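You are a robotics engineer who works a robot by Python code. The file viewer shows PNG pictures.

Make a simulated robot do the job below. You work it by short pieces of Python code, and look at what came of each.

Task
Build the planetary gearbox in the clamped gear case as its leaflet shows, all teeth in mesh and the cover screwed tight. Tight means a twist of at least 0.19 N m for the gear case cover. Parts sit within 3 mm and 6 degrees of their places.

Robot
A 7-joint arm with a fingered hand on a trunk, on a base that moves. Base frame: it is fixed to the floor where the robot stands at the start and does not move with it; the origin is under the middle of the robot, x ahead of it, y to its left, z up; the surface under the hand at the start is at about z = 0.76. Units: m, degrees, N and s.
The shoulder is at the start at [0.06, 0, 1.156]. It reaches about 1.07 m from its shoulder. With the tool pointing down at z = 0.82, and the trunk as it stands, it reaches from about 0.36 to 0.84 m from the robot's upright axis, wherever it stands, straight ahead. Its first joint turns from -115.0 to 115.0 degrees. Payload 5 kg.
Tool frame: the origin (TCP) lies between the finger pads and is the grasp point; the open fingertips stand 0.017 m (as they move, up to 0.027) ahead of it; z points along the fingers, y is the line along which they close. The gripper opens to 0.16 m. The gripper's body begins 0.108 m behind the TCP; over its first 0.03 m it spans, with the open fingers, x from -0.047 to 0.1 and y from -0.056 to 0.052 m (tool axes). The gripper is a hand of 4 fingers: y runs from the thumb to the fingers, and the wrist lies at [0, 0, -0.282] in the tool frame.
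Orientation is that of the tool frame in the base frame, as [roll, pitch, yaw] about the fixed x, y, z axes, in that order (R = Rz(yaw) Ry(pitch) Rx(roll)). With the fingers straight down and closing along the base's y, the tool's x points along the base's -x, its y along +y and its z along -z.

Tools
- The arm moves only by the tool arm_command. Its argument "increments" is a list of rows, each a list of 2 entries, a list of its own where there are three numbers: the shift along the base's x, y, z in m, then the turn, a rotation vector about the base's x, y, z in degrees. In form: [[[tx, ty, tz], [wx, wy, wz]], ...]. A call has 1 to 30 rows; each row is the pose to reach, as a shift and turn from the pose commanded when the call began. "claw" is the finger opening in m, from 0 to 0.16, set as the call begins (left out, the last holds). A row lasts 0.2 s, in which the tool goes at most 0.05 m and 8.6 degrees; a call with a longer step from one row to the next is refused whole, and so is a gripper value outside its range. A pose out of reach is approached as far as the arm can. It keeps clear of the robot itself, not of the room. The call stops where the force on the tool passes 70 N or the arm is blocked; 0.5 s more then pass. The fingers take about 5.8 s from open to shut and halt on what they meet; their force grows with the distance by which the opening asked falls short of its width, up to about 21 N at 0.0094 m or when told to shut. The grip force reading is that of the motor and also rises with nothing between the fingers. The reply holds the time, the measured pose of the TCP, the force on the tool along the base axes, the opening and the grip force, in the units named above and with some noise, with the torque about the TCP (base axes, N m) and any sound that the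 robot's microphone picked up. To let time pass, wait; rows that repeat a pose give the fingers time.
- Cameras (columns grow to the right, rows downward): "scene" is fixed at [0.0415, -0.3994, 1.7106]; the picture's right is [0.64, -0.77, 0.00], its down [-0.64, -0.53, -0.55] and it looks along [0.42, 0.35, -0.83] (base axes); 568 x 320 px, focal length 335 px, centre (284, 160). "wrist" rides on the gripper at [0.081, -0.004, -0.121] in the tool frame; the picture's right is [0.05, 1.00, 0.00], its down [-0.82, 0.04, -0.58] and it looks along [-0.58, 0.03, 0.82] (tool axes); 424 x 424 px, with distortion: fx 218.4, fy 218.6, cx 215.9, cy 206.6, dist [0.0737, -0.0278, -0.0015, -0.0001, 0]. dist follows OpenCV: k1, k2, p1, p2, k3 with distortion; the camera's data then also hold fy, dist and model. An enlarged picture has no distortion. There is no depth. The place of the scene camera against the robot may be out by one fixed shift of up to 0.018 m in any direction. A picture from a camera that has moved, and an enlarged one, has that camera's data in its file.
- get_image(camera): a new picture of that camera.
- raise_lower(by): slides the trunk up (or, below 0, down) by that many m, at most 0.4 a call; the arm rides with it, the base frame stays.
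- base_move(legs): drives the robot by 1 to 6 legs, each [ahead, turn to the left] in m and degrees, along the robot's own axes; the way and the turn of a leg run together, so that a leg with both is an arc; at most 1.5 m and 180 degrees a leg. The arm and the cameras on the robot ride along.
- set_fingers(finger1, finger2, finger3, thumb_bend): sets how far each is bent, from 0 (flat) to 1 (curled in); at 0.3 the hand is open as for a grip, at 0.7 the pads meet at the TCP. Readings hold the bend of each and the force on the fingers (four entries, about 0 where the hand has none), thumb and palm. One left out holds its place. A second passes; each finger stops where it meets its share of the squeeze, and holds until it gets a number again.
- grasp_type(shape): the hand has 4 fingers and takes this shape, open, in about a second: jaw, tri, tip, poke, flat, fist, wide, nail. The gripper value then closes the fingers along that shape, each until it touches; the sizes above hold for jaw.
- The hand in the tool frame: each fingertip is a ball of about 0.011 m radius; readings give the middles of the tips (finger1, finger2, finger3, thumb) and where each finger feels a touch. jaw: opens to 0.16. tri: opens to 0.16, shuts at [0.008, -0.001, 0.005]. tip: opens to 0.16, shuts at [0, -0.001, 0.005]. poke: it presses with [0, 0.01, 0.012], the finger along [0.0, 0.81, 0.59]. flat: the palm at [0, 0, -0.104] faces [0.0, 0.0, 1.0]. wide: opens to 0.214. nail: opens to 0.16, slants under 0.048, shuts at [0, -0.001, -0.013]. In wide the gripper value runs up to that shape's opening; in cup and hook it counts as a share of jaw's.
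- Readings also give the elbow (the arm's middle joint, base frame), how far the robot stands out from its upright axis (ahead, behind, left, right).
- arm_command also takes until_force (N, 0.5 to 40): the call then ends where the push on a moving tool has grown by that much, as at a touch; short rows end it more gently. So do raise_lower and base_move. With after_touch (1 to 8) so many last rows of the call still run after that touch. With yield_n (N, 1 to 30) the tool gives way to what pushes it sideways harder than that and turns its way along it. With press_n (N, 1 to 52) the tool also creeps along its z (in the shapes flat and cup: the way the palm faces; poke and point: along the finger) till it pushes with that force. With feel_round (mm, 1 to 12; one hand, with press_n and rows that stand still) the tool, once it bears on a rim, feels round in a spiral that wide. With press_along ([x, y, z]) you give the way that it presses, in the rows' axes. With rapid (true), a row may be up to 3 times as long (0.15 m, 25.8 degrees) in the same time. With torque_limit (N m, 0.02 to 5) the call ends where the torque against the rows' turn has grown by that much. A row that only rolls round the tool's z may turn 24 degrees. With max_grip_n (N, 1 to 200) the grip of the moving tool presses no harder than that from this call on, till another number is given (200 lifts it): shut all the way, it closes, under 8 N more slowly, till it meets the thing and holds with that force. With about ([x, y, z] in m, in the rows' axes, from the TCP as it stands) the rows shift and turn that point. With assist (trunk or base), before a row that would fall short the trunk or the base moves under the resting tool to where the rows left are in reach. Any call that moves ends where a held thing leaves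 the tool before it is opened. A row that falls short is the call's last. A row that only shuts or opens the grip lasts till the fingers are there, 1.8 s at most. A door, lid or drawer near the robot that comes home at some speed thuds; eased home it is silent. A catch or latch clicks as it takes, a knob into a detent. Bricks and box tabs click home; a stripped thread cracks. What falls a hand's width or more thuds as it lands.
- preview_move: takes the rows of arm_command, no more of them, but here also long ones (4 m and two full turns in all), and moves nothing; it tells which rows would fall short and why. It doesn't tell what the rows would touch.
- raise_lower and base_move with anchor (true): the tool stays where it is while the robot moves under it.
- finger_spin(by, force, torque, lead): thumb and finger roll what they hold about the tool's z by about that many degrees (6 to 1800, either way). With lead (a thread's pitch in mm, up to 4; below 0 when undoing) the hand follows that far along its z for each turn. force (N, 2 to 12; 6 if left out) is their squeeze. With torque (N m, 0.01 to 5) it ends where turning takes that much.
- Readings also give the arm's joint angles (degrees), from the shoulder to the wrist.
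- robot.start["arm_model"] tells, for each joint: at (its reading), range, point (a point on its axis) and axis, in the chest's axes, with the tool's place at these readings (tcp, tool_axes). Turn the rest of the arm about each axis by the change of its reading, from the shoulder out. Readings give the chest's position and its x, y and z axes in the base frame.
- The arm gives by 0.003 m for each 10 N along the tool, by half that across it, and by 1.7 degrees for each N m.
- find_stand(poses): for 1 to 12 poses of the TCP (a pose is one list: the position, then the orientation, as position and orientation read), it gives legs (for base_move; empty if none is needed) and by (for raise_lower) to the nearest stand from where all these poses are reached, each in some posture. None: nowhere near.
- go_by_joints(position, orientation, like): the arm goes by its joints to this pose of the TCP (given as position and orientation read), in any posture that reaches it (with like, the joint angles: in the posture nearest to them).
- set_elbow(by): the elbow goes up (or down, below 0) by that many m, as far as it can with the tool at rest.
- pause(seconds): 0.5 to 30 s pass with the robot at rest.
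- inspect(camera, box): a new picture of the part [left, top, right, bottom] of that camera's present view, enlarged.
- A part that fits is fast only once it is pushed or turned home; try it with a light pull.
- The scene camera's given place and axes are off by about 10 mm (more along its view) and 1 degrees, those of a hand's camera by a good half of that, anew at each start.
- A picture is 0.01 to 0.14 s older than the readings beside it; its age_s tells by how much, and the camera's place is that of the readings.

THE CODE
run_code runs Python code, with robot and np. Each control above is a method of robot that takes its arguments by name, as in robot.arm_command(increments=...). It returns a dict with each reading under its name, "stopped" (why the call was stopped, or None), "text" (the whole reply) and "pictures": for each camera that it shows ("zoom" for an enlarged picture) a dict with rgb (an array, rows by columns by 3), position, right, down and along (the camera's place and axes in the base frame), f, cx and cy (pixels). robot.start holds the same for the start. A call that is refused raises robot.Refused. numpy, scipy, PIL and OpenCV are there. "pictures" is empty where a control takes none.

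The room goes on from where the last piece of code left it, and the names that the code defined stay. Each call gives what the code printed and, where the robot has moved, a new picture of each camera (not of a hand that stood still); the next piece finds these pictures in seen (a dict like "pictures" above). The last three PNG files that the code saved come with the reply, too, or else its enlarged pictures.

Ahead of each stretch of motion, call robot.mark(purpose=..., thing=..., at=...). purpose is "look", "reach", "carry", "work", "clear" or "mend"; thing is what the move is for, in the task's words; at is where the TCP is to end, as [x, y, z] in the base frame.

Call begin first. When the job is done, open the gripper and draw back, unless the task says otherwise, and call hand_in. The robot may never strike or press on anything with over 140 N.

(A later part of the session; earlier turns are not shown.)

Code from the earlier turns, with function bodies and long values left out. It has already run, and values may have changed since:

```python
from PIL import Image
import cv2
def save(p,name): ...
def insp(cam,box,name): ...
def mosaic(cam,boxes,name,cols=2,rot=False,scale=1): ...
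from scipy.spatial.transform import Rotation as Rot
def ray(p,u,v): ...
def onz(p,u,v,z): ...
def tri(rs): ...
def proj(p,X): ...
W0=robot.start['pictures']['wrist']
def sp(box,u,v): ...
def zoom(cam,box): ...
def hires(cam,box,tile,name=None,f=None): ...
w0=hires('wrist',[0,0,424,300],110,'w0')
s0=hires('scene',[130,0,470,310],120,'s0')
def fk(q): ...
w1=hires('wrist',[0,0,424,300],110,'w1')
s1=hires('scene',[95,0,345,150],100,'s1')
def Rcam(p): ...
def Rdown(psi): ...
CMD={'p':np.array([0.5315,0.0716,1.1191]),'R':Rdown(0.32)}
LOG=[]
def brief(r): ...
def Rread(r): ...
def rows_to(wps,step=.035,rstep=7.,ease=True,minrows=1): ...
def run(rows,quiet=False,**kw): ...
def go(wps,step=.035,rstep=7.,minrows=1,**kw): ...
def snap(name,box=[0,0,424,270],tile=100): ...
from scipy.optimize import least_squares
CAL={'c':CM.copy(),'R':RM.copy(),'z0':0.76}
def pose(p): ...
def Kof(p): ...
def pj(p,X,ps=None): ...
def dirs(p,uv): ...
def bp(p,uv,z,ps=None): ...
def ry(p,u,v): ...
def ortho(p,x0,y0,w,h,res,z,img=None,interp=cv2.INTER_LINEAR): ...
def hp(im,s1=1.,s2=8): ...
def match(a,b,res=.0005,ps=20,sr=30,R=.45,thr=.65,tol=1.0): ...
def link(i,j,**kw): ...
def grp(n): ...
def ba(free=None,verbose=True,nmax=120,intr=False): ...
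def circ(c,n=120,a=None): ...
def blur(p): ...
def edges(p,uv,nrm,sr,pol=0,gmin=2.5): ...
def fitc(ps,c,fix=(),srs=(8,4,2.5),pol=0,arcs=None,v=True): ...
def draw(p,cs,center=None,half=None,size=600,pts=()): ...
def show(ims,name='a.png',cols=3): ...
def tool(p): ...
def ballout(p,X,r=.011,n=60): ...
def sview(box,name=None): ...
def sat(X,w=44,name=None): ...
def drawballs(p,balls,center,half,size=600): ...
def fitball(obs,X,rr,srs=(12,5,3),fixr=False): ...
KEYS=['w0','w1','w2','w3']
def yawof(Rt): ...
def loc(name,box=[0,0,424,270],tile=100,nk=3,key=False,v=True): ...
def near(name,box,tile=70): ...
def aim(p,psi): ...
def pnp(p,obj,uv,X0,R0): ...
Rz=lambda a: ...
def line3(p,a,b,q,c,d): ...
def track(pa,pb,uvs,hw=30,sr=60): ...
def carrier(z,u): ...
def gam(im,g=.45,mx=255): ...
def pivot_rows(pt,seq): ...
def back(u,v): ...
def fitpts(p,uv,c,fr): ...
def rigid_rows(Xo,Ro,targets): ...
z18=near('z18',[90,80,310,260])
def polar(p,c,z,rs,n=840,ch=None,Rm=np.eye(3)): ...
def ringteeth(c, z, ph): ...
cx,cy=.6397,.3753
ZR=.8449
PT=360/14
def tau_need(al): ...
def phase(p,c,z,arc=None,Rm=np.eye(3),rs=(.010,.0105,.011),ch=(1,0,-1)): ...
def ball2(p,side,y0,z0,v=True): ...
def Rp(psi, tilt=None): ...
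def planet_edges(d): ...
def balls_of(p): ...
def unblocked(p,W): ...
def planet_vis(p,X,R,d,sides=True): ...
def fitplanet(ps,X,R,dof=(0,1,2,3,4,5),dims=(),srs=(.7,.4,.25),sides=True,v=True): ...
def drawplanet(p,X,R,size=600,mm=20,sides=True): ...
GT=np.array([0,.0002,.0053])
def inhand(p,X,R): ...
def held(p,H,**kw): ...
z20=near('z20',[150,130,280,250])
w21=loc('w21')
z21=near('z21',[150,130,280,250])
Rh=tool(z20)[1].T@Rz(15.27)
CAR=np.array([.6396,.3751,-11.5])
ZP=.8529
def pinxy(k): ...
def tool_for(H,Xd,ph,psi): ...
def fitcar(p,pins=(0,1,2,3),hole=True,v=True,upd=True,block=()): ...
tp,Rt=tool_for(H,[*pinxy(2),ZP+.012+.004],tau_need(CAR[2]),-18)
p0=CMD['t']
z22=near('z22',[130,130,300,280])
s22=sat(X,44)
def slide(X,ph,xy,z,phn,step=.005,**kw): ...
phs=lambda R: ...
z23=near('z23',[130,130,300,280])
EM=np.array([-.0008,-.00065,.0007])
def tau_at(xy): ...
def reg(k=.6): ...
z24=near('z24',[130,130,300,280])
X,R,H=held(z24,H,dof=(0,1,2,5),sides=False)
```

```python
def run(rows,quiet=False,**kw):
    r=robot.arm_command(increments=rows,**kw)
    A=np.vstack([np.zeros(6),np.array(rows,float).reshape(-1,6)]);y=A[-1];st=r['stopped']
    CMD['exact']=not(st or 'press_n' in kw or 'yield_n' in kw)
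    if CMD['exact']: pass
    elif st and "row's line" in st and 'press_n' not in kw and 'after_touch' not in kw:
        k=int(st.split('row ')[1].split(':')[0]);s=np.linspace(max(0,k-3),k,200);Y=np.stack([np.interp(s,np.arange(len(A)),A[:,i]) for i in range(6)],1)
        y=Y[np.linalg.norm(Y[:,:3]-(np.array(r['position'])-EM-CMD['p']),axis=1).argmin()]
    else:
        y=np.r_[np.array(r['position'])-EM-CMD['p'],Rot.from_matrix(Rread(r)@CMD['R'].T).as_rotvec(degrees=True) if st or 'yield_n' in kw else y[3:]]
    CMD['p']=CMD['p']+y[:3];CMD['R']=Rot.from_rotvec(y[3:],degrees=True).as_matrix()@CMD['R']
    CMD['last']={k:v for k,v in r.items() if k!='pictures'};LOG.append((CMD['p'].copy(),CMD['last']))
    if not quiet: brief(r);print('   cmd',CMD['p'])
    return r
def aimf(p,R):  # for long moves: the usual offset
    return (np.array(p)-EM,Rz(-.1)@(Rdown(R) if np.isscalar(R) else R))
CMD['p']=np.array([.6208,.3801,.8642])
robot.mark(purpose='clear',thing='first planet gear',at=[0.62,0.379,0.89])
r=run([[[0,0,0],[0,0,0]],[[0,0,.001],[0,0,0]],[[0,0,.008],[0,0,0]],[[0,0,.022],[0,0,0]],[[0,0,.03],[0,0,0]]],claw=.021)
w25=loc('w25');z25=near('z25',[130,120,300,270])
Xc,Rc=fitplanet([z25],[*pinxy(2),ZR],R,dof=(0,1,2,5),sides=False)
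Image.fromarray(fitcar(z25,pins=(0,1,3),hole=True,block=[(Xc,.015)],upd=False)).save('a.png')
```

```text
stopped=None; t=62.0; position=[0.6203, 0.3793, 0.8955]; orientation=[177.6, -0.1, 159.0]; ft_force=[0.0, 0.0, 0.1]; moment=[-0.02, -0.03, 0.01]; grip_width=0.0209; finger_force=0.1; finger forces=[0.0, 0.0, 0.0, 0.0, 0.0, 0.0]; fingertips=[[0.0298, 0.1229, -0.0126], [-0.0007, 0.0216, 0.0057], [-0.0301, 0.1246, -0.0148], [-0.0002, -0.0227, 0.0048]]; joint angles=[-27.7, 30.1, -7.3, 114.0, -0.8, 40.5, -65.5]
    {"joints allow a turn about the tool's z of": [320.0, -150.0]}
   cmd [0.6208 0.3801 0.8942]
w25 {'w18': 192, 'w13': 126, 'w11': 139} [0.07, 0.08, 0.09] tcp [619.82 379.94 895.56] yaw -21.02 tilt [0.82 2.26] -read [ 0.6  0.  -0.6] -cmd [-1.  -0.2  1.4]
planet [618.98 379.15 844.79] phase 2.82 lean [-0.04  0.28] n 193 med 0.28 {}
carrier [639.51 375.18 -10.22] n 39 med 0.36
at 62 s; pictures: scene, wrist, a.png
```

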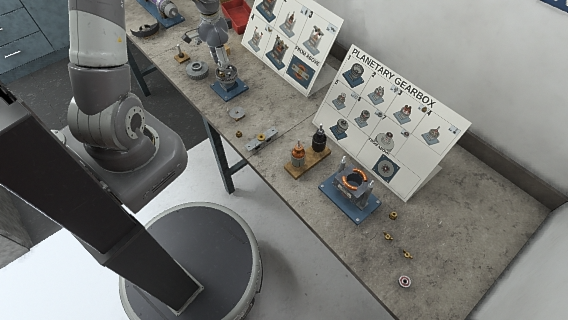

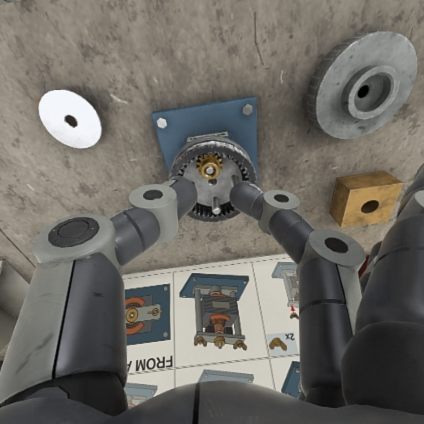

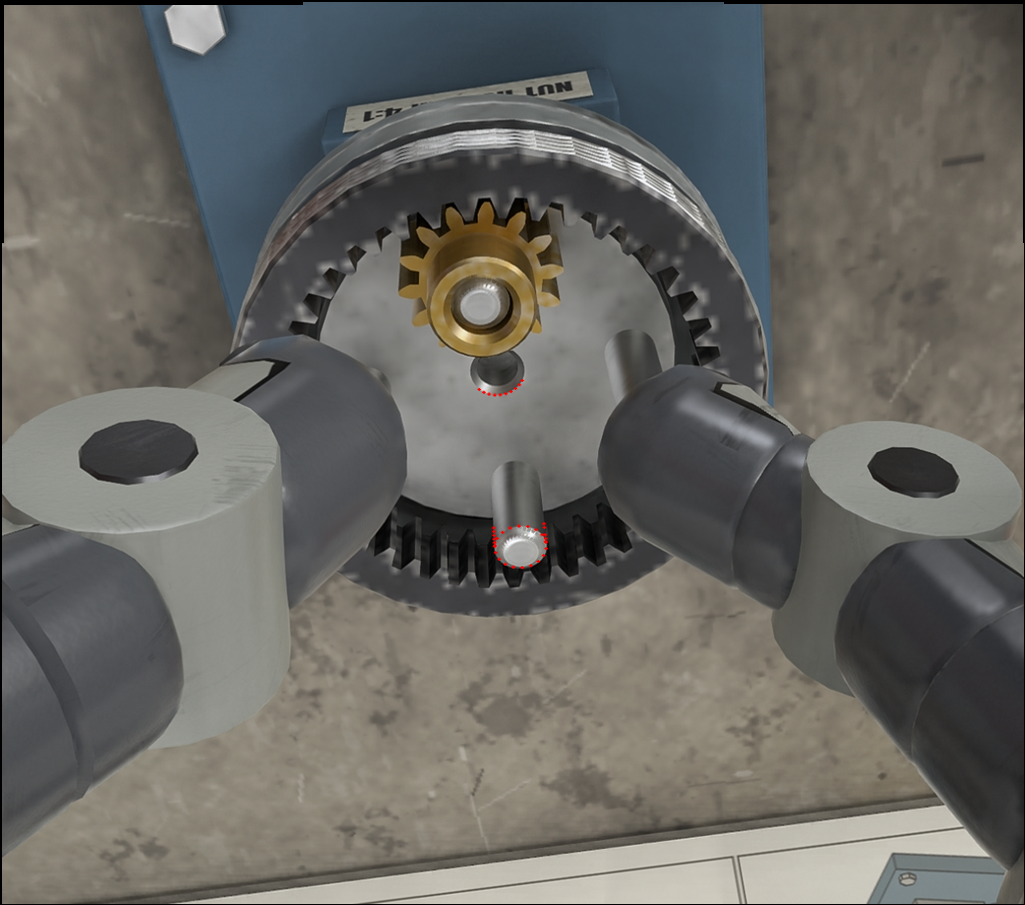

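```python
CAR[:]=[.63955,.3752,-10.3]
g=tri([ry(w1,1043,309),ry(s1,817,750)]);print(g)
sp2=sat(g[0],30,'sp2')
ph=phase(w1,g[0],.772);print(ph)
X2,R2=fitplanet([w1,sp2],[*g[0][:2],.7721],Rz(ph[0]),dof=(0,1,5),srs=(1,.6,.4))
g=tri([ry(w0,329,596),ry(s0,1244,1008)]);print(g)
sp3=sat(g[0],30,'sp3')
ph=phase(w0,g[0],.772);print(ph,phase(sp3,g[0],.772))
X3,R3=fitplanet([w0,sp3],[*g[0][:2],.7721],Rz(ph[0]),dof=(0,1,5),srs=(1,.6,.4))
show([drawplanet(w1,X2,R2,450),drawplanet(sp2,X2,R2,450),drawplanet(w0,X3,R3,450),drawplanet(sp3,X3,R3,450)],cols=4)
for n,a,b,c in [('bracket bush',w1,(866,361),(620,643)),('bracket hole',w1,(896,236),(563,689)),('bracket hole2',w1,(838,466),(676,614)),('rotor',w1,(433,380),(797,660)),('rotor2',w1,(435,611),(893,610)),('postL',w0,(611,719),(1011,739)),('postR',w0,(364,672),(1144,854)),('leafcorner',w0,(353,686),(1297,951)),('wing1',w0,(266,472),(1215,1113)),('wing2',w0,(127,441),(1308,1198)),('brg',w0,(2,297),(1296,1324))]:
    print(n,tri([ry(a,*b),ry(s0,*c)]))
```

```text
(array([0.4944, 0.1842, 0.7807]), [np.float64(0.00034427187004416876), np.float64(0.00034427187004423024)])
(np.float64(25.420558350695334), np.float64(9.15644529271902))
planet [494.11 184.82 772.1 ] phase 2.87 lean [0. 0.] n 426 med 0.40 {}
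(array([ 0.5615, -0.3854,  0.778 ]), [np.float64(0.0004933511560248486), np.float64(0.0004933511560249598)])
(np.float64(15.512175476053766), np.float64(5.31997485294173)) (np.float64(15.135792516839997), np.float64(11.011093860075658))
planet [ 561.07 -385.86  772.1 ] phase 12.93 lean [0. 0.] n 400 med 0.28 {}
bracket bush (array([0.5195, 0.1005, 0.7978]), [np.float64(0.00042226307928301855), np.float64(0.0004222630792828649)])
bracket hole (array([0.4688, 0.1099, 0.788 ]), [np.float64(9.860078268323116e-06), np.float64(9.860078268333375e-06)])
bracket hole2 (array([0.5712, 0.0919, 0.7874]), [np.float64(0.00012865888204185216), np.float64(0.0001286588820416566)])
rotor (array([ 0.5159, -0.0594,  0.9166]), [np.float64(0.00020636437405574905), np.float64(0.00020636437405593846)])
rotor2 (array([ 0.602 , -0.0775,  0.9047]), [np.float64(0.007514328206412191), np.float64(0.007514328206412461)])
postL (array([ 0.548 , -0.1952,  0.9198]), [np.float64(0.00024043818337265491), np.float64(0.00024043818337269072)])
postR (array([ 0.5293, -0.2975,  0.921 ]), [np.float64(0.0003228590646562663), np.float64(0.0003228590646561379)])
leafcorner (array([ 0.6259, -0.3921,  0.7676]), [np.float64(0.0005370466381554942), np.float64(0.0005370466381554206)])
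wing1 (array([ 0.4948, -0.406 ,  0.7677]), [np.float64(0.00016412521649965514), np.float64(0.00016412521649973724)])
wing2 (array([ 0.4828, -0.475 ,  0.7678]), [np.float64(0.0006659309089359555), np.float64(0.0006659309089358977)])
brg (array([ 0.4147, -0.5049,  0.7704]), [np.float64(0.0017574178854388698), np.float64(0.0017574178854388783)])
at 62 s; pictures: a.png
```

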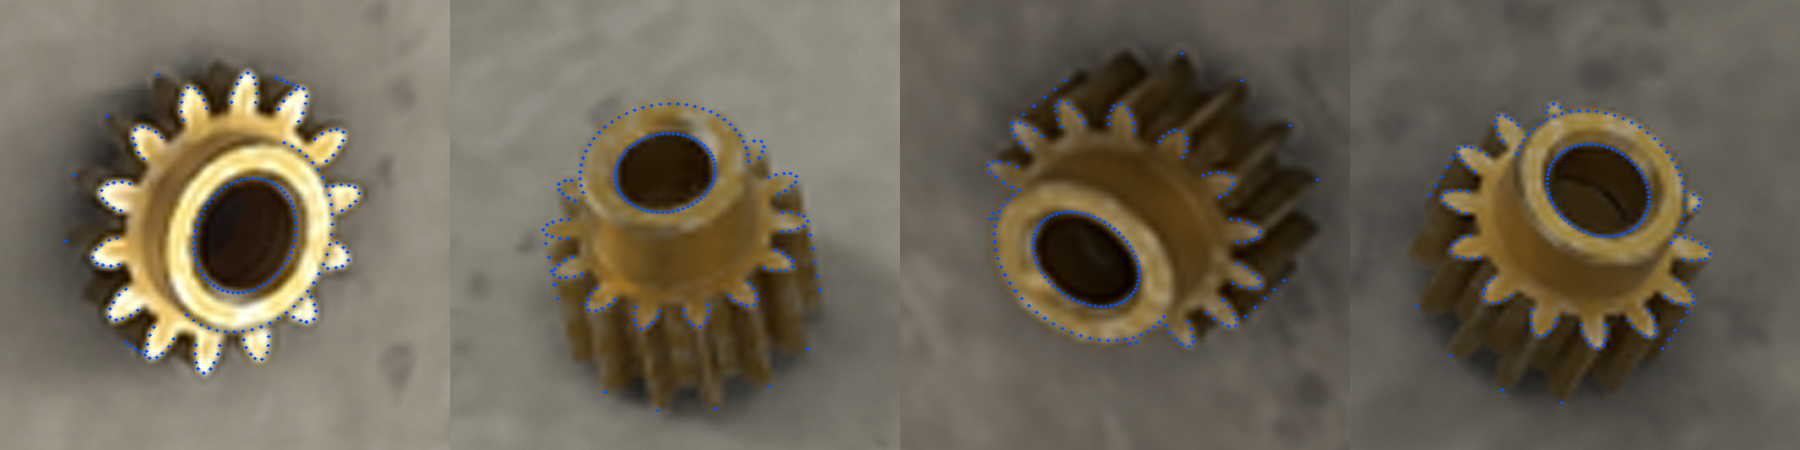

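```python
def grasp_pose(X,psi,h=.0088): R=Rp(psi);return X+[0,0,h]-R@GT,R
tp,Rg=grasp_pose(X2,28.6,.0096)
rows=rows_to([aimf([.57,.30,.89],Rp(0)),aimf([.505,.205,.85],Rp(24)),aimf(tp+[0,0,.035],Rg),aimf(tp,Rg)],step=.03)
pv=robot.preview_move(increments=rows)['text'];print(pv)
if pv.startswith('every'):
    robot.mark(purpose='reach',thing='second planet gear',at=list(map(float,tp)))
    r=run(rows,claw=.026)
    w26=loc('w26',key=True);z26=near('z26',[150,120,280,240]);save(z26,'a.png')
    X2,R2=fitplanet([z26],X2,R2,dof=(0,1,5));fitplanet([z26],X2,R2)
    t,Rt=tool(z26);print(Rt.T@(X2+[0,0,.0088]-t)-GT)
```

```text
every row is in reach
fingertips at the last pose, as now bent (base frame): [[0.41, 0.278, 0.806], [0.485, 0.203, 0.782], [0.462, 0.308, 0.808], [0.505, 0.164, 0.782]]
stopped=None; t=64.8; position=[0.4954, 0.1841, 0.7859]; orientation=[177.3, 0.2, -151.8]; ft_force=[0.5, 0.0, 0.1]; moment=[0.03, 0.05, 0.02]; grip_width=0.026; finger_force=0.0; finger forces=[0.0, 0.0, 0.0, 0.0, 0.0, 0.0]; fingertips=[[0.03, 0.1243, -0.0152], [-0.0001, 0.0237, 0.006], [-0.0294, 0.1227, -0.0127], [0.0005, -0.0259, 0.0046]]; joint angles=[7.6, 34.5, 5.2, 138.5, -6.2, 9.7, -119.8]
    {"joints allow a turn about the tool's z of": [360.0, -110.0]}
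   cmd [0.4951 0.1851 0.7863]
w26 {'w1': 20, 'w19': 0, 'w13': 0} [0.24] tcp [494.83 184.41 786.19] yaw 28.20 tilt [-1.07  2.42] -read [ 0.2 -0.   0.4] -cmd [-0.3 -0.7 -0.1]
planet [494.03 184.74 772.1 ] phase 2.76 lean [0. 0.] n 202 med 0.29 {}
planet [493.97 184.7  772.22] phase 2.72 lean [-0.02  0.13] n 201 med 0.30 {}
[0.0006 0.0002 0.    ]
at 65 s; pictures: scene, wrist, a.png
```

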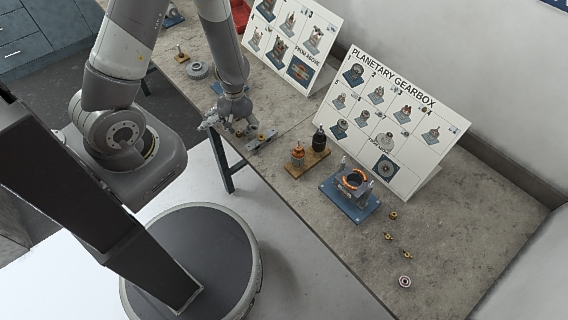

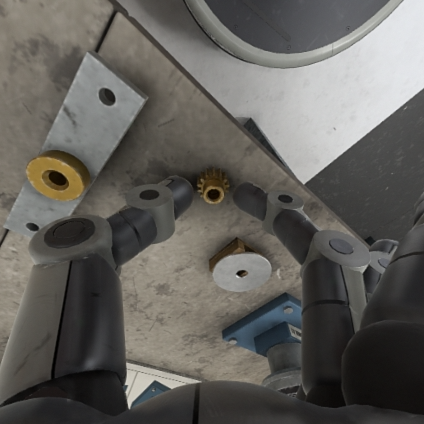

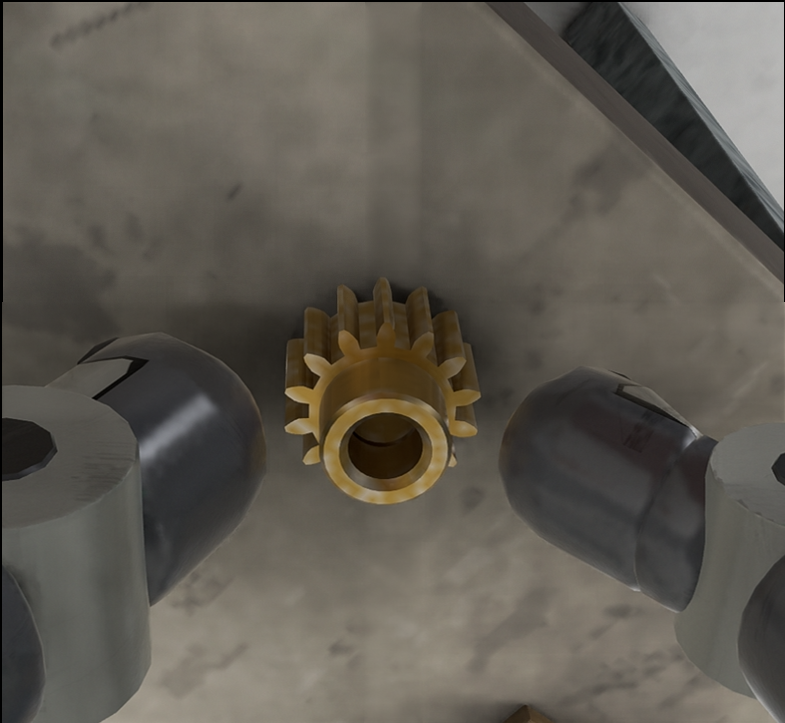

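```python
KEYS.remove('w26')
def close_on(X,z,h=.0088,n=6):
    t,Rt=tool(z);d=X+[0,0,h]-(t+Rt@GT)-reg(.4)
    r=run([[list(map(float,d)),[0,0,0]]]*3,claw=0,max_grip_n=n);return r
r=close_on(X2,z26)
w27=loc('w27');z27=near('z27',[150,130,280,250])
X,R=fitplanet([z27],X2,R2,dof=(0,1,2,5));H=inhand(z27,X,R);print(H[0])
ff=r['finger forces']
if min(ff[1],ff[4])>4 and abs(H[0][0])<.0012:
    tp,Rt=tool_for(H,[*pinxy(0),ZP+.012+.004],tau_at(pinxy(0)),0);print(tp,yawof(Rt))
    robot.mark(purpose='carry',thing='second planet gear',at=[float(tp[0]),float(tp[1]),.863])
    p0=CMD['t']
    r=go([aimf(p0+[0,0,.035],Rp(28)),aimf([.53,.225,.875],Rp(22)),aimf([.62,.325,.903],Rp(8)),aimf(tp+[-.003,-.003,.016],Rt),aimf(tp,Rt)],step=.028)
    w28=loc('w28');z28=near('z28',[130,120,300,270])
    X,R,H=held(z28,H,dof=(0,1,2,5));held(z28,H)
    fitplanet([z28],Xc,Rc,dof=(0,1,5),sides=False)
    save(z28,'a.png')
    print('off',(X[:2]-pinxy(0))*1e3,'need',tau_at(pinxy(0)))
```

```text
stopped=None; t=66.7; position=[0.4937, 0.1839, 0.7866]; orientation=[177.5, 0.2, -151.8]; ft_force=[-0.5, -0.1, 0.5]; moment=[-0.02, 0.0, -0.02]; grip_width=0.0107; finger_force=5.8; finger forces=[0.0, 5.2, 0.0, 0.0, 5.1, 0.1]; fingertips=[[0.0305, 0.1043, -0.0005], [0.0002, 0.0151, 0.0057], [-0.0302, 0.1078, -0.0002], [-0.0001, -0.0185, 0.0047]]; joint angles=[7.6, 34.4, 5.1, 138.6, -6.2, 9.5, -119.7]
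    {'mean force': [-0.05, -0.05, 0.11], 'touch': [None, [0.0003, 0.0082, 0.0069], None, [0.0011, -0.0084, 0.0058]], "joints allow a turn about the tool's z of": [360.0, -110.0]}
   cmd [0.4947 0.185  0.786 ]
w27 {'w1': 18, 'w19': 0, 'w13': 0} [0.12] tcp [494.16 183.94 785.93] yaw 28.20 tilt [-0.96  2.36] -read [ 0.4 -0.3 -0.9] -cmd [-0.6 -1.1 -0. ]
planet [494.04 184.41 772.32] phase 0.96 lean [0. 0.] n 102 med 0.47 {}
[-0.0001 -0.0001  0.0136]
[0.6601 0.371  0.8825] 5.168818704944699
stopped=None; t=70.2; position=[0.6616, 0.3707, 0.8831]; orientation=[177.4, 0.5, -175.2]; ft_force=[0.1, 0.2, 0.1]; moment=[-0.01, 0.0, 0.02]; grip_width=0.0105; finger_force=6.2; finger forces=[0.0, 5.2, 0.1, 0.0, 4.9, 0.1]; fingertips=[[0.0303, 0.097, 0.0038], [0.0002, 0.0151, 0.0057], [-0.0302, 0.1078, -0.0002], [0.0005, -0.0168, 0.0036]]; joint angles=[-18.2, 35.0, 0.5, 107.0, -7.6, 42.9, -89.7]
    {'touch': [None, [0.0, 0.0074, 0.0071], None, [0.0016, -0.0068, 0.0064]], "joints allow a turn about the tool's z of": [340.0, -120.0]}
   cmd [0.6609 0.3716 0.8818]
w28 {'w11': 204, 'w18': 144, 'w13': 159} [0.08, 0.08, 0.08] tcp [661.22 370.66 883.35] yaw 4.78 tilt [0.37 2.6 ] -read [ 0.5 -0.  -0.1] -cmd [ 0.3 -1.   1.5]
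planet [661.12 371.14 870.05] phase 3.17 lean [-0.31 -0.06] n 84 med 0.42 {}
   in hand [ 0.19 -0.11 13.31] turned [ 0.   -0.    0.07]
planet [661.02 371.08 870.25] phase 2.92 lean [-0.64  0.57] n 84 med 0.45 {}
   in hand [ 0.3  -0.16 13.1 ] turned [ 0.65 -0.29  0.23]
planet [618.96 379.14 844.79] phase 2.92 lean [-0.04  0.28] n 110 med 0.44 {}
off [ 0.9112 -0.3071] need 3.643184295012322
at 70 s; pictures: scene, wrist, a.png
```

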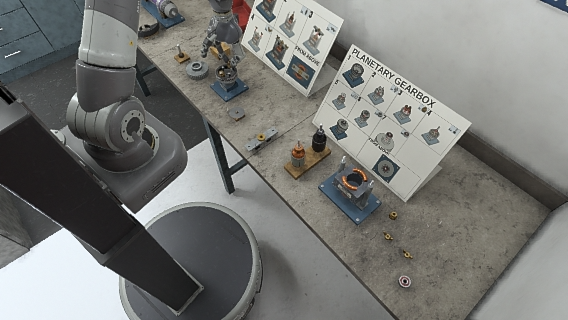

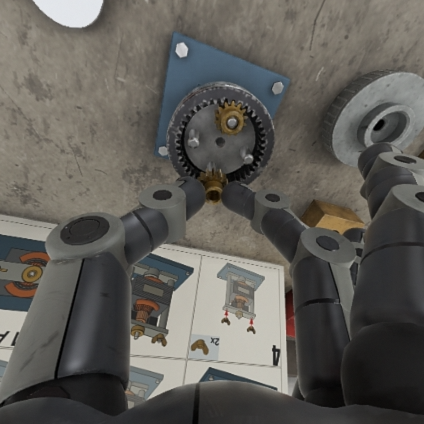

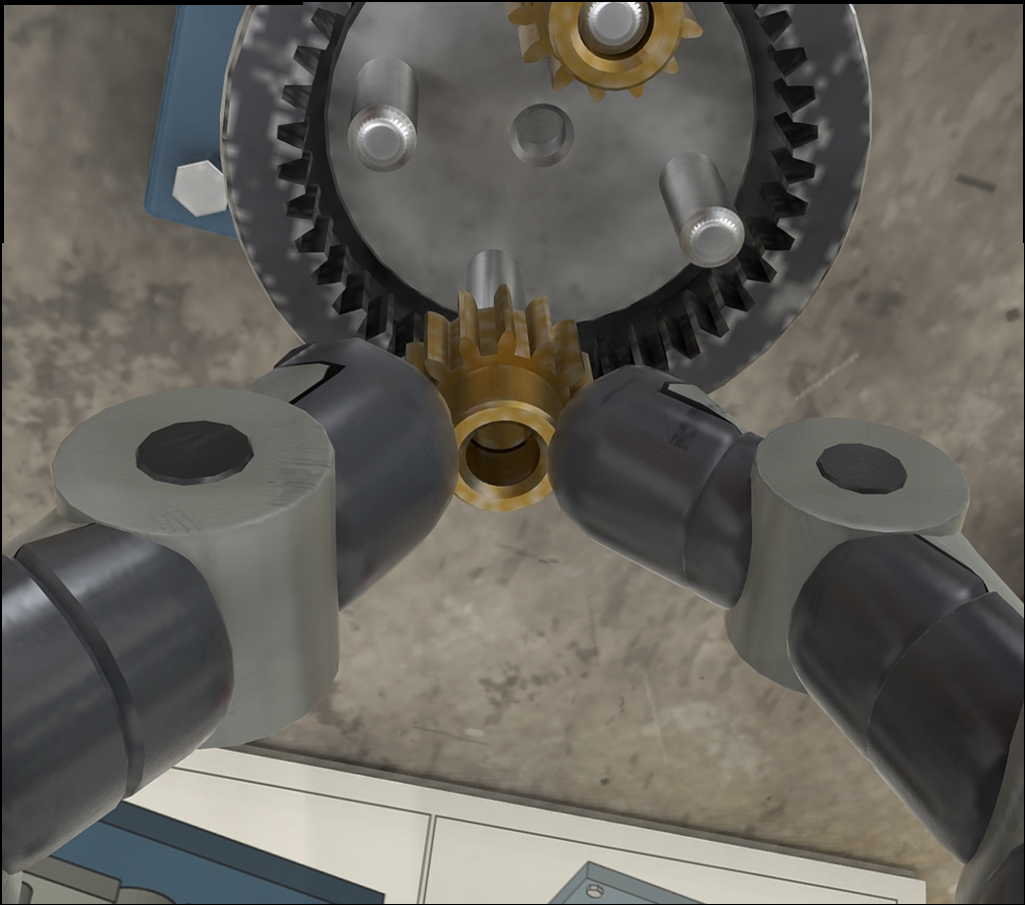

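```python
fitcar(z28,pins=(1,3),block=[(X,.015)])
r=slide(X+reg(.7),phs(R),pinxy(0),ZR+.005,tau_at(pinxy(0)),step=.004,until_force=3)
w29=loc('w29');z29=near('z29',[130,110,300,260])
X,R,H=held(z29,H,dof=(0,1,2,5),sides=False)
Image.fromarray(fitcar(z29,pins=(1,3),block=[(X,.015)])).save('a.png')
print('off',(X[:2]-pinxy(0))*1e3,'need',tau_at(X))
```

```text
carrier [639.59 375.23 -10.29] n 82 med 0.36
stopped=stopped in row 6: the force on the tool changed by as much as was asked; the commanded pose now lies on the row's line, as far along as the tool got; t=72.1; position=[0.6596, 0.37, 0.8662]; orientation=[177.4, 0.3, -175.3]; ft_force=[-0.4, -0.4, -0.7]; moment=[-0.02, 0.01, 0.0]; grip_width=0.0105; finger_force=6.3; finger forces=[0.0, 5.4, 0.0, 0.0, 6.5, 0.0]; fingertips=[[0.0303, 0.097, 0.0038], [0.0002, 0.0151, 0.0057], [-0.0302, 0.1078, -0.0002], [0.0005, -0.0168, 0.0036]]; joint angles=[-18.1, 37.0, 0.8, 107.0, -7.1, 40.8, -89.0]
    {'touch': [None, [-0.0001, 0.0079, 0.0066], None, [0.0004, -0.0102, 0.0085]], "joints allow a turn about the tool's z of": [340.0, -120.0], 'stopped in row 6': "the force on the tool changed by as much as was asked; the commanded pose now lies on the row's line, as far along as the tool got"}
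   cmd [0.6608 0.3717 0.8655]
w29 {'w11': 196, 'w18': 142, 'w13': 161} [0.09, 0.08, 0.09] tcp [659.97 371.23 865.07] yaw 4.75 tilt [0.16 2.58] -read [ 0.4  0.6 -0.5] -cmd [-0.9 -0.5 -0.4]
planet [659.97 371.78 851.57] phase 2.90 lean [-0.1  -0.03] n 79 med 0.39 {}
   in hand [ 0.05 -0.06 13.5 ] turned [ 0.   -0.01  0.24]
carrier [639.54 375.25 -10.27] n 83 med 0.27
off [-0.236  0.277] need 2.061767945834937
at 72 s; pictures: scene, wrist, a.png
```

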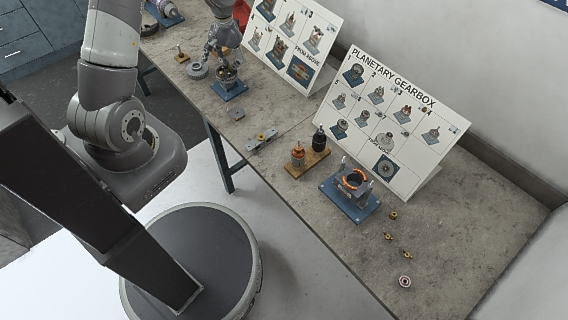

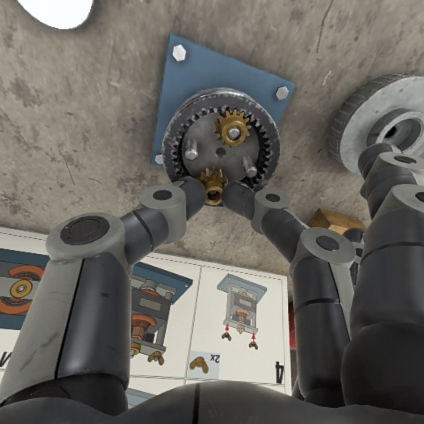

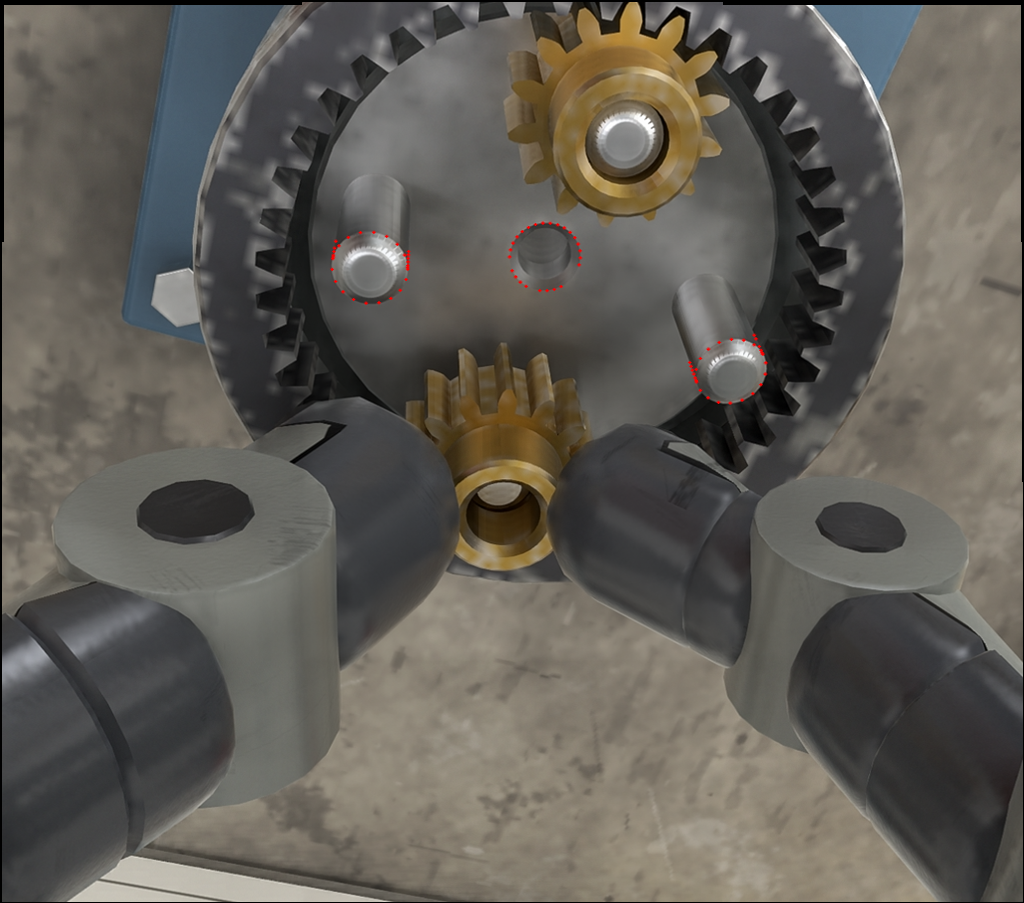

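```python
robot.mark(purpose='clear',thing='second planet gear',at=[0.66,0.371,0.895])
REL=[[[0,0,0],[0,0,0]],[[0,0,.001],[0,0,0]],[[0,0,.008],[0,0,0]],[[0,0,.022],[0,0,0]],[[0,0,.03],[0,0,0]]]
r=run(REL,claw=.021)
w30=loc('w30');z30=near('z30',[130,70,300,240]);save(z30,'a.png')
Xa,Ra=fitplanet([z30],[*pinxy(0),ZR],Rz(3),dof=(0,1,2,5),sides=False)
pw=r['pictures']['wrist']
def toolpt(u,v,x):
    q=dict(pw);q.update(position=CAL['c'],right=CAL['R'][:,0],down=CAL['R'][:,1],along=CAL['R'][:,2]);o,d=ray(q,u,v);return o+d*(x-o[0])/d[0]
print(toolpt(153,195,.014),toolpt(70,232,.016),toolpt(282,199,.011),toolpt(335,245,.012))
tp,Rg=grasp_pose(X3,-141.4,.0096)
for n,P in dict(post=[.5293,-.2975,.921],leaf0=[.626,-.392,.768],leaf1=[.662,-.399,.84],leaf2=[.692,-.404,.9],wing=[.495,-.406,.78]).items(): print(n,Rg.T@(P-tp))
rows=rows_to([aimf([.645,.29,.955],Rp(-18)),aimf([.59,.05,.98],Rp(-75)),aimf([.565,-.33,.98],Rp(-135)),aimf(tp+[0,-.004,.165],Rg),aimf(tp+[0,-.002,.06],Rg),aimf(tp,Rg)],step=.046,rstep=8.3)
print(len(rows));print(robot.preview_move(increments=rows[-30:])['text'])
```

```text
stopped=None; t=74.4; position=[0.6597, 0.371, 0.895]; orientation=[177.4, 0.3, -175.4]; ft_force=[-0.2, 0.2, 0.2]; moment=[0.04, 0.02, -0.01]; grip_width=0.0202; finger_force=0.0; finger forces=[0.0, 0.1, 0.0, 0.0, 0.1, 0.0]; fingertips=[[0.0298, 0.1243, -0.0143], [-0.0004, 0.0214, 0.007], [-0.0304, 0.1168, -0.0079], [0.0002, -0.0233, 0.0041]]; joint angles=[-17.9, 33.8, 0.9, 107.1, -8.3, 44.4, -89.8]
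    {"joints allow a turn about the tool's z of": [350.0, -110.0]}
   cmd [0.6608 0.3717 0.8955]
w30 {'w11': 225, 'w18': 160, 'w13': 174} [0.08, 0.08, 0.09] tcp [659.49 370.82 894.03] yaw 4.74 tilt [0.18 2.66] -read [ 0.1  0.  -0.1] -cmd [-1.3 -0.9 -1.5]
planet [660.11 371.76 845.16] phase 0.89 lean [0. 0.] n 190 med 0.31 {}
Traceback (most recent call last):
  File "code54", line 7, in <module>
    pw=r['pictures']['wrist']
       ~~~~~~~~~~~~~^^^^^^^^^
KeyError: 'wrist'
at 74 s; pictures: scene, wrist, a.png
```

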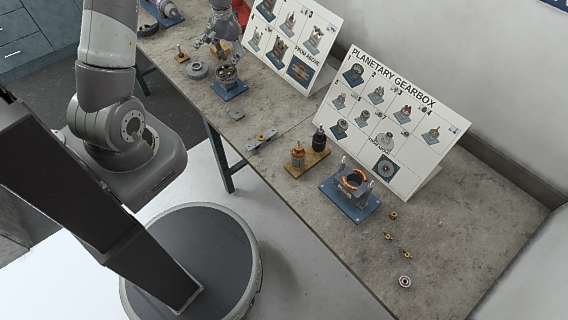

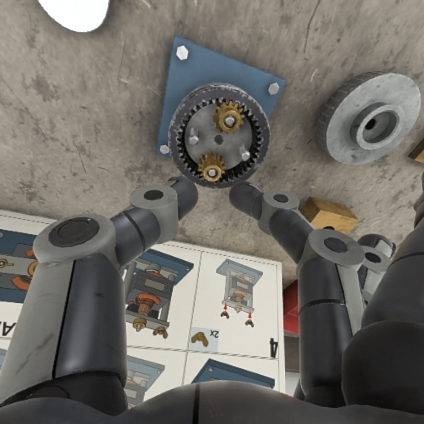

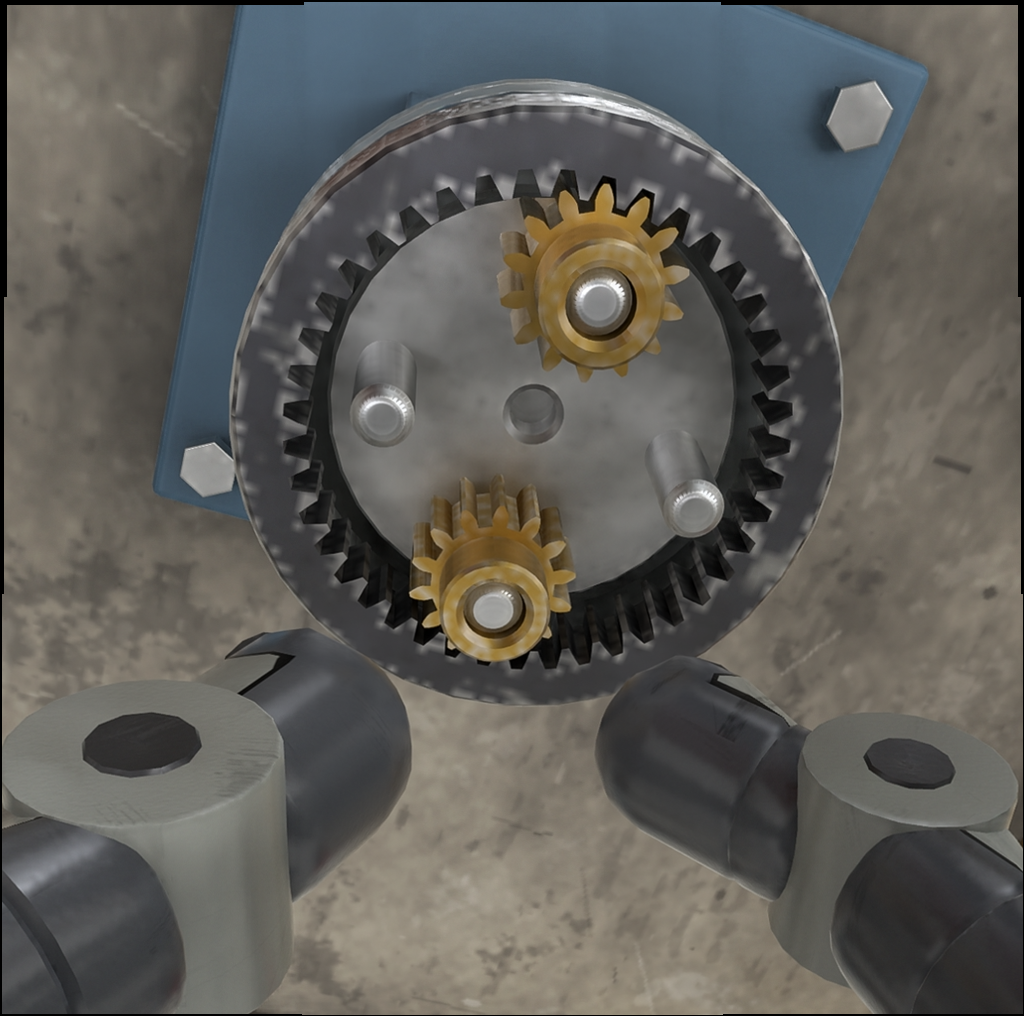

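```python
fitcar(z30,pins=(1,3))
EM=np.array([-.0008,-.0007,.0001])
def toolpt(u,v,x):
    q=dict(W0);q.update(position=CAL['c'],right=CAL['R'][:,0],down=CAL['R'][:,1],along=CAL['R'][:,2]);o,d=ray(q,u,v);return o+d*(x-o[0])/d[0]
print(toolpt(153,195,.014),toolpt(70,232,.016),toolpt(282,199,.011),toolpt(335,245,.012))
tp,Rg=grasp_pose(X3,-141.4,.0096)
for n,P in dict(post=[.5293,-.2975,.921],leaf0=[.626,-.392,.768],leaf1=[.662,-.399,.84],leaf2=[.692,-.404,.9],wing=[.495,-.406,.78]).items(): print(n,Rg.T@(P-tp))
rows=rows_to([aimf([.645,.29,.955],Rp(-18)),aimf([.59,.05,.98],Rp(-75)),aimf([.565,-.33,.98],Rp(-135)),aimf(tp+[0,-.004,.165],Rg),aimf(tp+[0,-.002,.06],Rg),aimf(tp,Rg)],step=.046,rstep=8.3)
print(len(rows));print(robot.preview_move(increments=rows[-30:])['text'])
save(hires('scene',[180,0,280,100],100),'a.png')
```

```text
carrier [639.6  375.29 -10.16] n 88 med 0.32
[ 0.014  -0.0336 -0.019 ] [ 0.016  -0.0585 -0.0529] [ 0.011   0.0405 -0.0125] [ 0.012   0.0541 -0.0506]
post [ 0.0303 -0.0823 -0.1379]
leaf0 [0.0469 0.0448 0.021 ]
leaf1 [ 0.0707  0.076  -0.0496]
leaf2 [ 0.091   0.1013 -0.1085]
wing [-0.0642 -0.0253  0.0058]
25
every row is in reach
fingertips at the last pose, as now bent (base frame): [[0.661, -0.464, 0.806], [0.574, -0.403, 0.78], [0.609, -0.496, 0.8], [0.547, -0.368, 0.781]]
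at 74 s; pictures: scene, wrist, a.png
```

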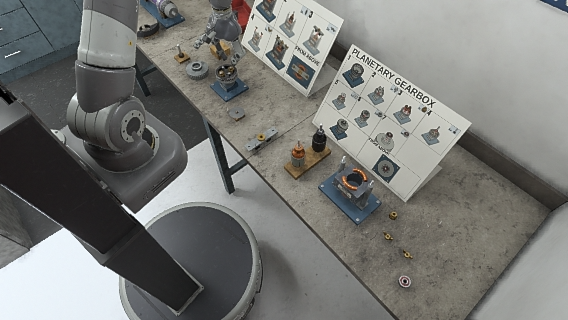

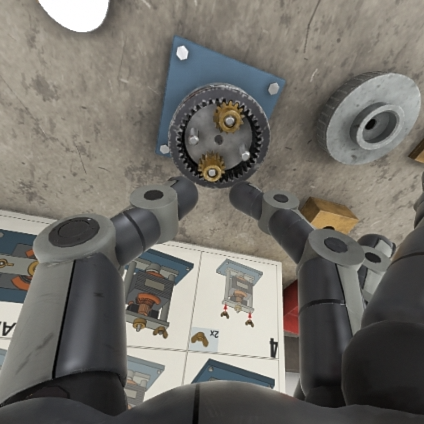

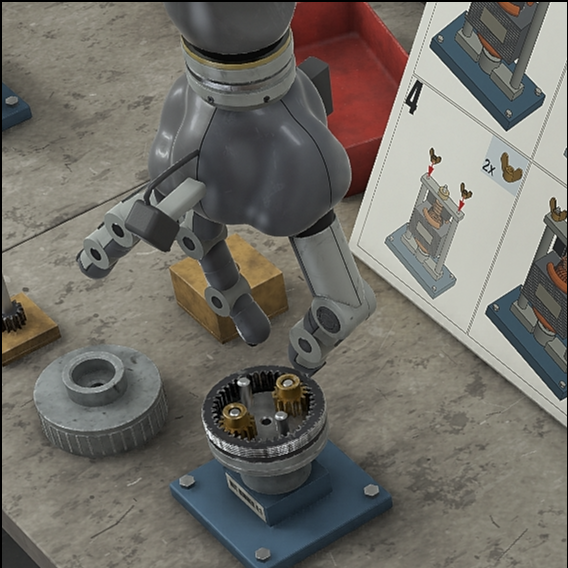

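```python
tp,Rg=grasp_pose(X3,-138,.0096)
rows=rows_to([aimf([.645,.29,.955],Rp(-18)),aimf([.59,.05,.98],Rp(-75)),aimf([.565,-.34,.98],Rp(-132)),aimf(tp+[0,-.006,.17],Rg),aimf(tp+[0,-.004,.06],Rg),aimf(tp,Rg)],step=.042,rstep=8.)
print(len(rows))
robot.mark(purpose='reach',thing='third planet gear',at=list(map(float,tp)))
r=run(rows,claw=.026)
w31=loc('w31');z31=near('z31',[150,120,280,240]);save(z31,'a.png')
X3,R3=fitplanet([z31],X3,R3,dof=(0,1,5),srs=(1,.6,.3));fitplanet([z31],X3,R3)
t,Rt=tool(z31);print(Rt.T@(X3+[0,0,.0088]-t)-GT)
```

```text
27
stopped=None; t=80.3; position=[0.5594, -0.3874, 0.7848]; orientation=[177.3, -0.1, 41.5]; ft_force=[0.5, 0.0, -0.4]; moment=[0.0, 0.0, 0.0]; grip_width=0.025; finger_force=0.0; finger forces=[0.0, 0.0, 0.0, 0.0, 0.1, 0.0]; fingertips=[[0.0298, 0.1239, -0.014], [0.0001, 0.0254, 0.0068], [-0.0301, 0.1251, -0.0158], [0.0002, -0.0261, 0.0042]]; joint angles=[38.2, 67.6, -31.6, 68.6, 22.5, 59.9, -43.6]
    {"joints allow a turn about the tool's z of": [240.0, -160.0]}
   cmd [ 0.5616 -0.3848  0.7869]
w31 {'w0': 16, 'w1': 0, 'w19': 0} [0.13] tcp [ 558.9  -385.56  784.02] yaw -138.59 tilt [ 1.71 -1.95] -read [ 0.5  1.2 -0.4] -cmd [-2.7 -0.7 -2.9]
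planet [ 561.19 -385.8   772.1 ] phase 12.95 lean [0. 0.] n 196 med 0.30 {}
planet [ 561.24 -385.74  772.22] phase 12.95 lean [-0.08 -0.  ] n 197 med 0.28 {}
[ 0.0016  0.0014 -0.0021]
at 80 s; pictures: scene, wrist, a.png
```

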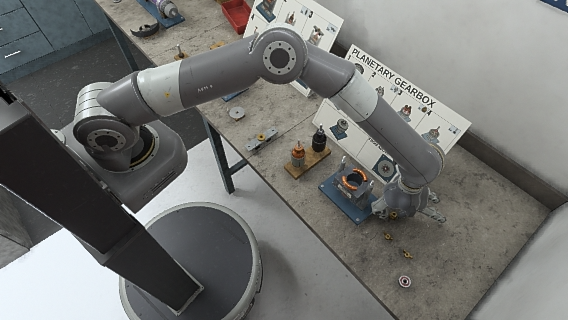

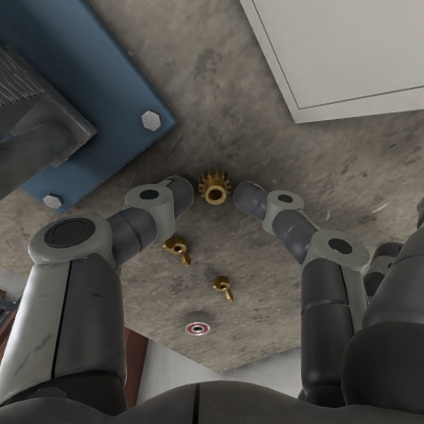

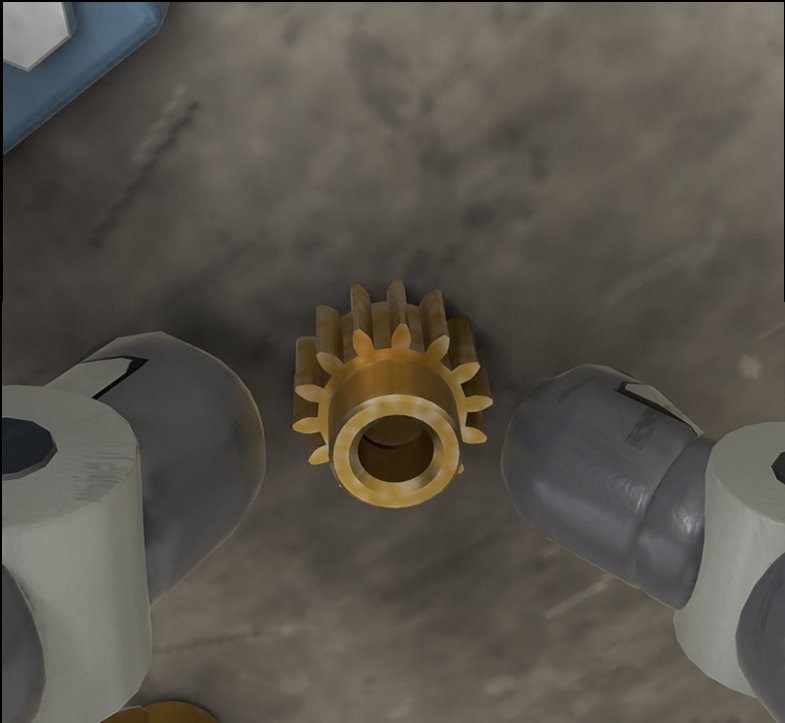

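```python
zb31=near('zb31',[165,295,235,365]);save(zb31,'b.png')
d=X3+[0,0,.0088]-(t+Rt@GT)-reg(.3)
r=run([[list(map(float,d)),[0,0,-1.5]]],claw=.022)
KEYS.append('w31')
w32=loc('w32');z32=near('z32',[150,120,280,240]);save(z32,'a.png')
X3,R3=fitplanet([z32],X3,R3,dof=(0,1,5));fitplanet([z32],X3,R3)
t,Rt=tool(z32);print(Rt.T@(X3+[0,0,.0088]-t)-GT)
```

```text
stopped=None; t=81.0; position=[0.5612, -0.3857, 0.7876]; orientation=[177.2, 0.0, 40.0]; ft_force=[-0.4, 1.0, -0.2]; moment=[0.0, 0.03, 0.01]; grip_width=0.0225; finger_force=0.2; finger forces=[0.0, 0.0, 0.0, 0.0, 0.1, 0.1]; fingertips=[[0.0301, 0.1217, -0.0119], [-0.0008, 0.0187, 0.0046], [-0.0308, 0.1212, -0.0122], [0.0004, -0.0223, 0.003]]; joint angles=[37.9, 67.5, -32.1, 68.3, 22.6, 60.3, -42.2]
    {"joints allow a turn about the tool's z of": [240.0, -170.0]}
   cmd [ 0.563  -0.3847  0.7882]
w32 {'w31': 88, 'w0': 20, 'w1': 0} [0.1, 0.12] tcp [ 561.   -385.6   786.62] yaw -139.98 tilt [ 1.75 -2.07] -read [ 0.1  0.6 -0.3] -cmd [-2.  -0.9 -1.5]
planet [ 561.19 -385.81  772.1 ] phase 12.98 lean [0. 0.] n 152 med 0.30 {}
planet [ 561.25 -385.74  772.27] phase 12.90 lean [ 0.21 -0.03] n 151 med 0.31 {}
[ 0.     -0.0002  0.0004]
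at 81 s; pictures: scene, wrist, b.png, a.png
```

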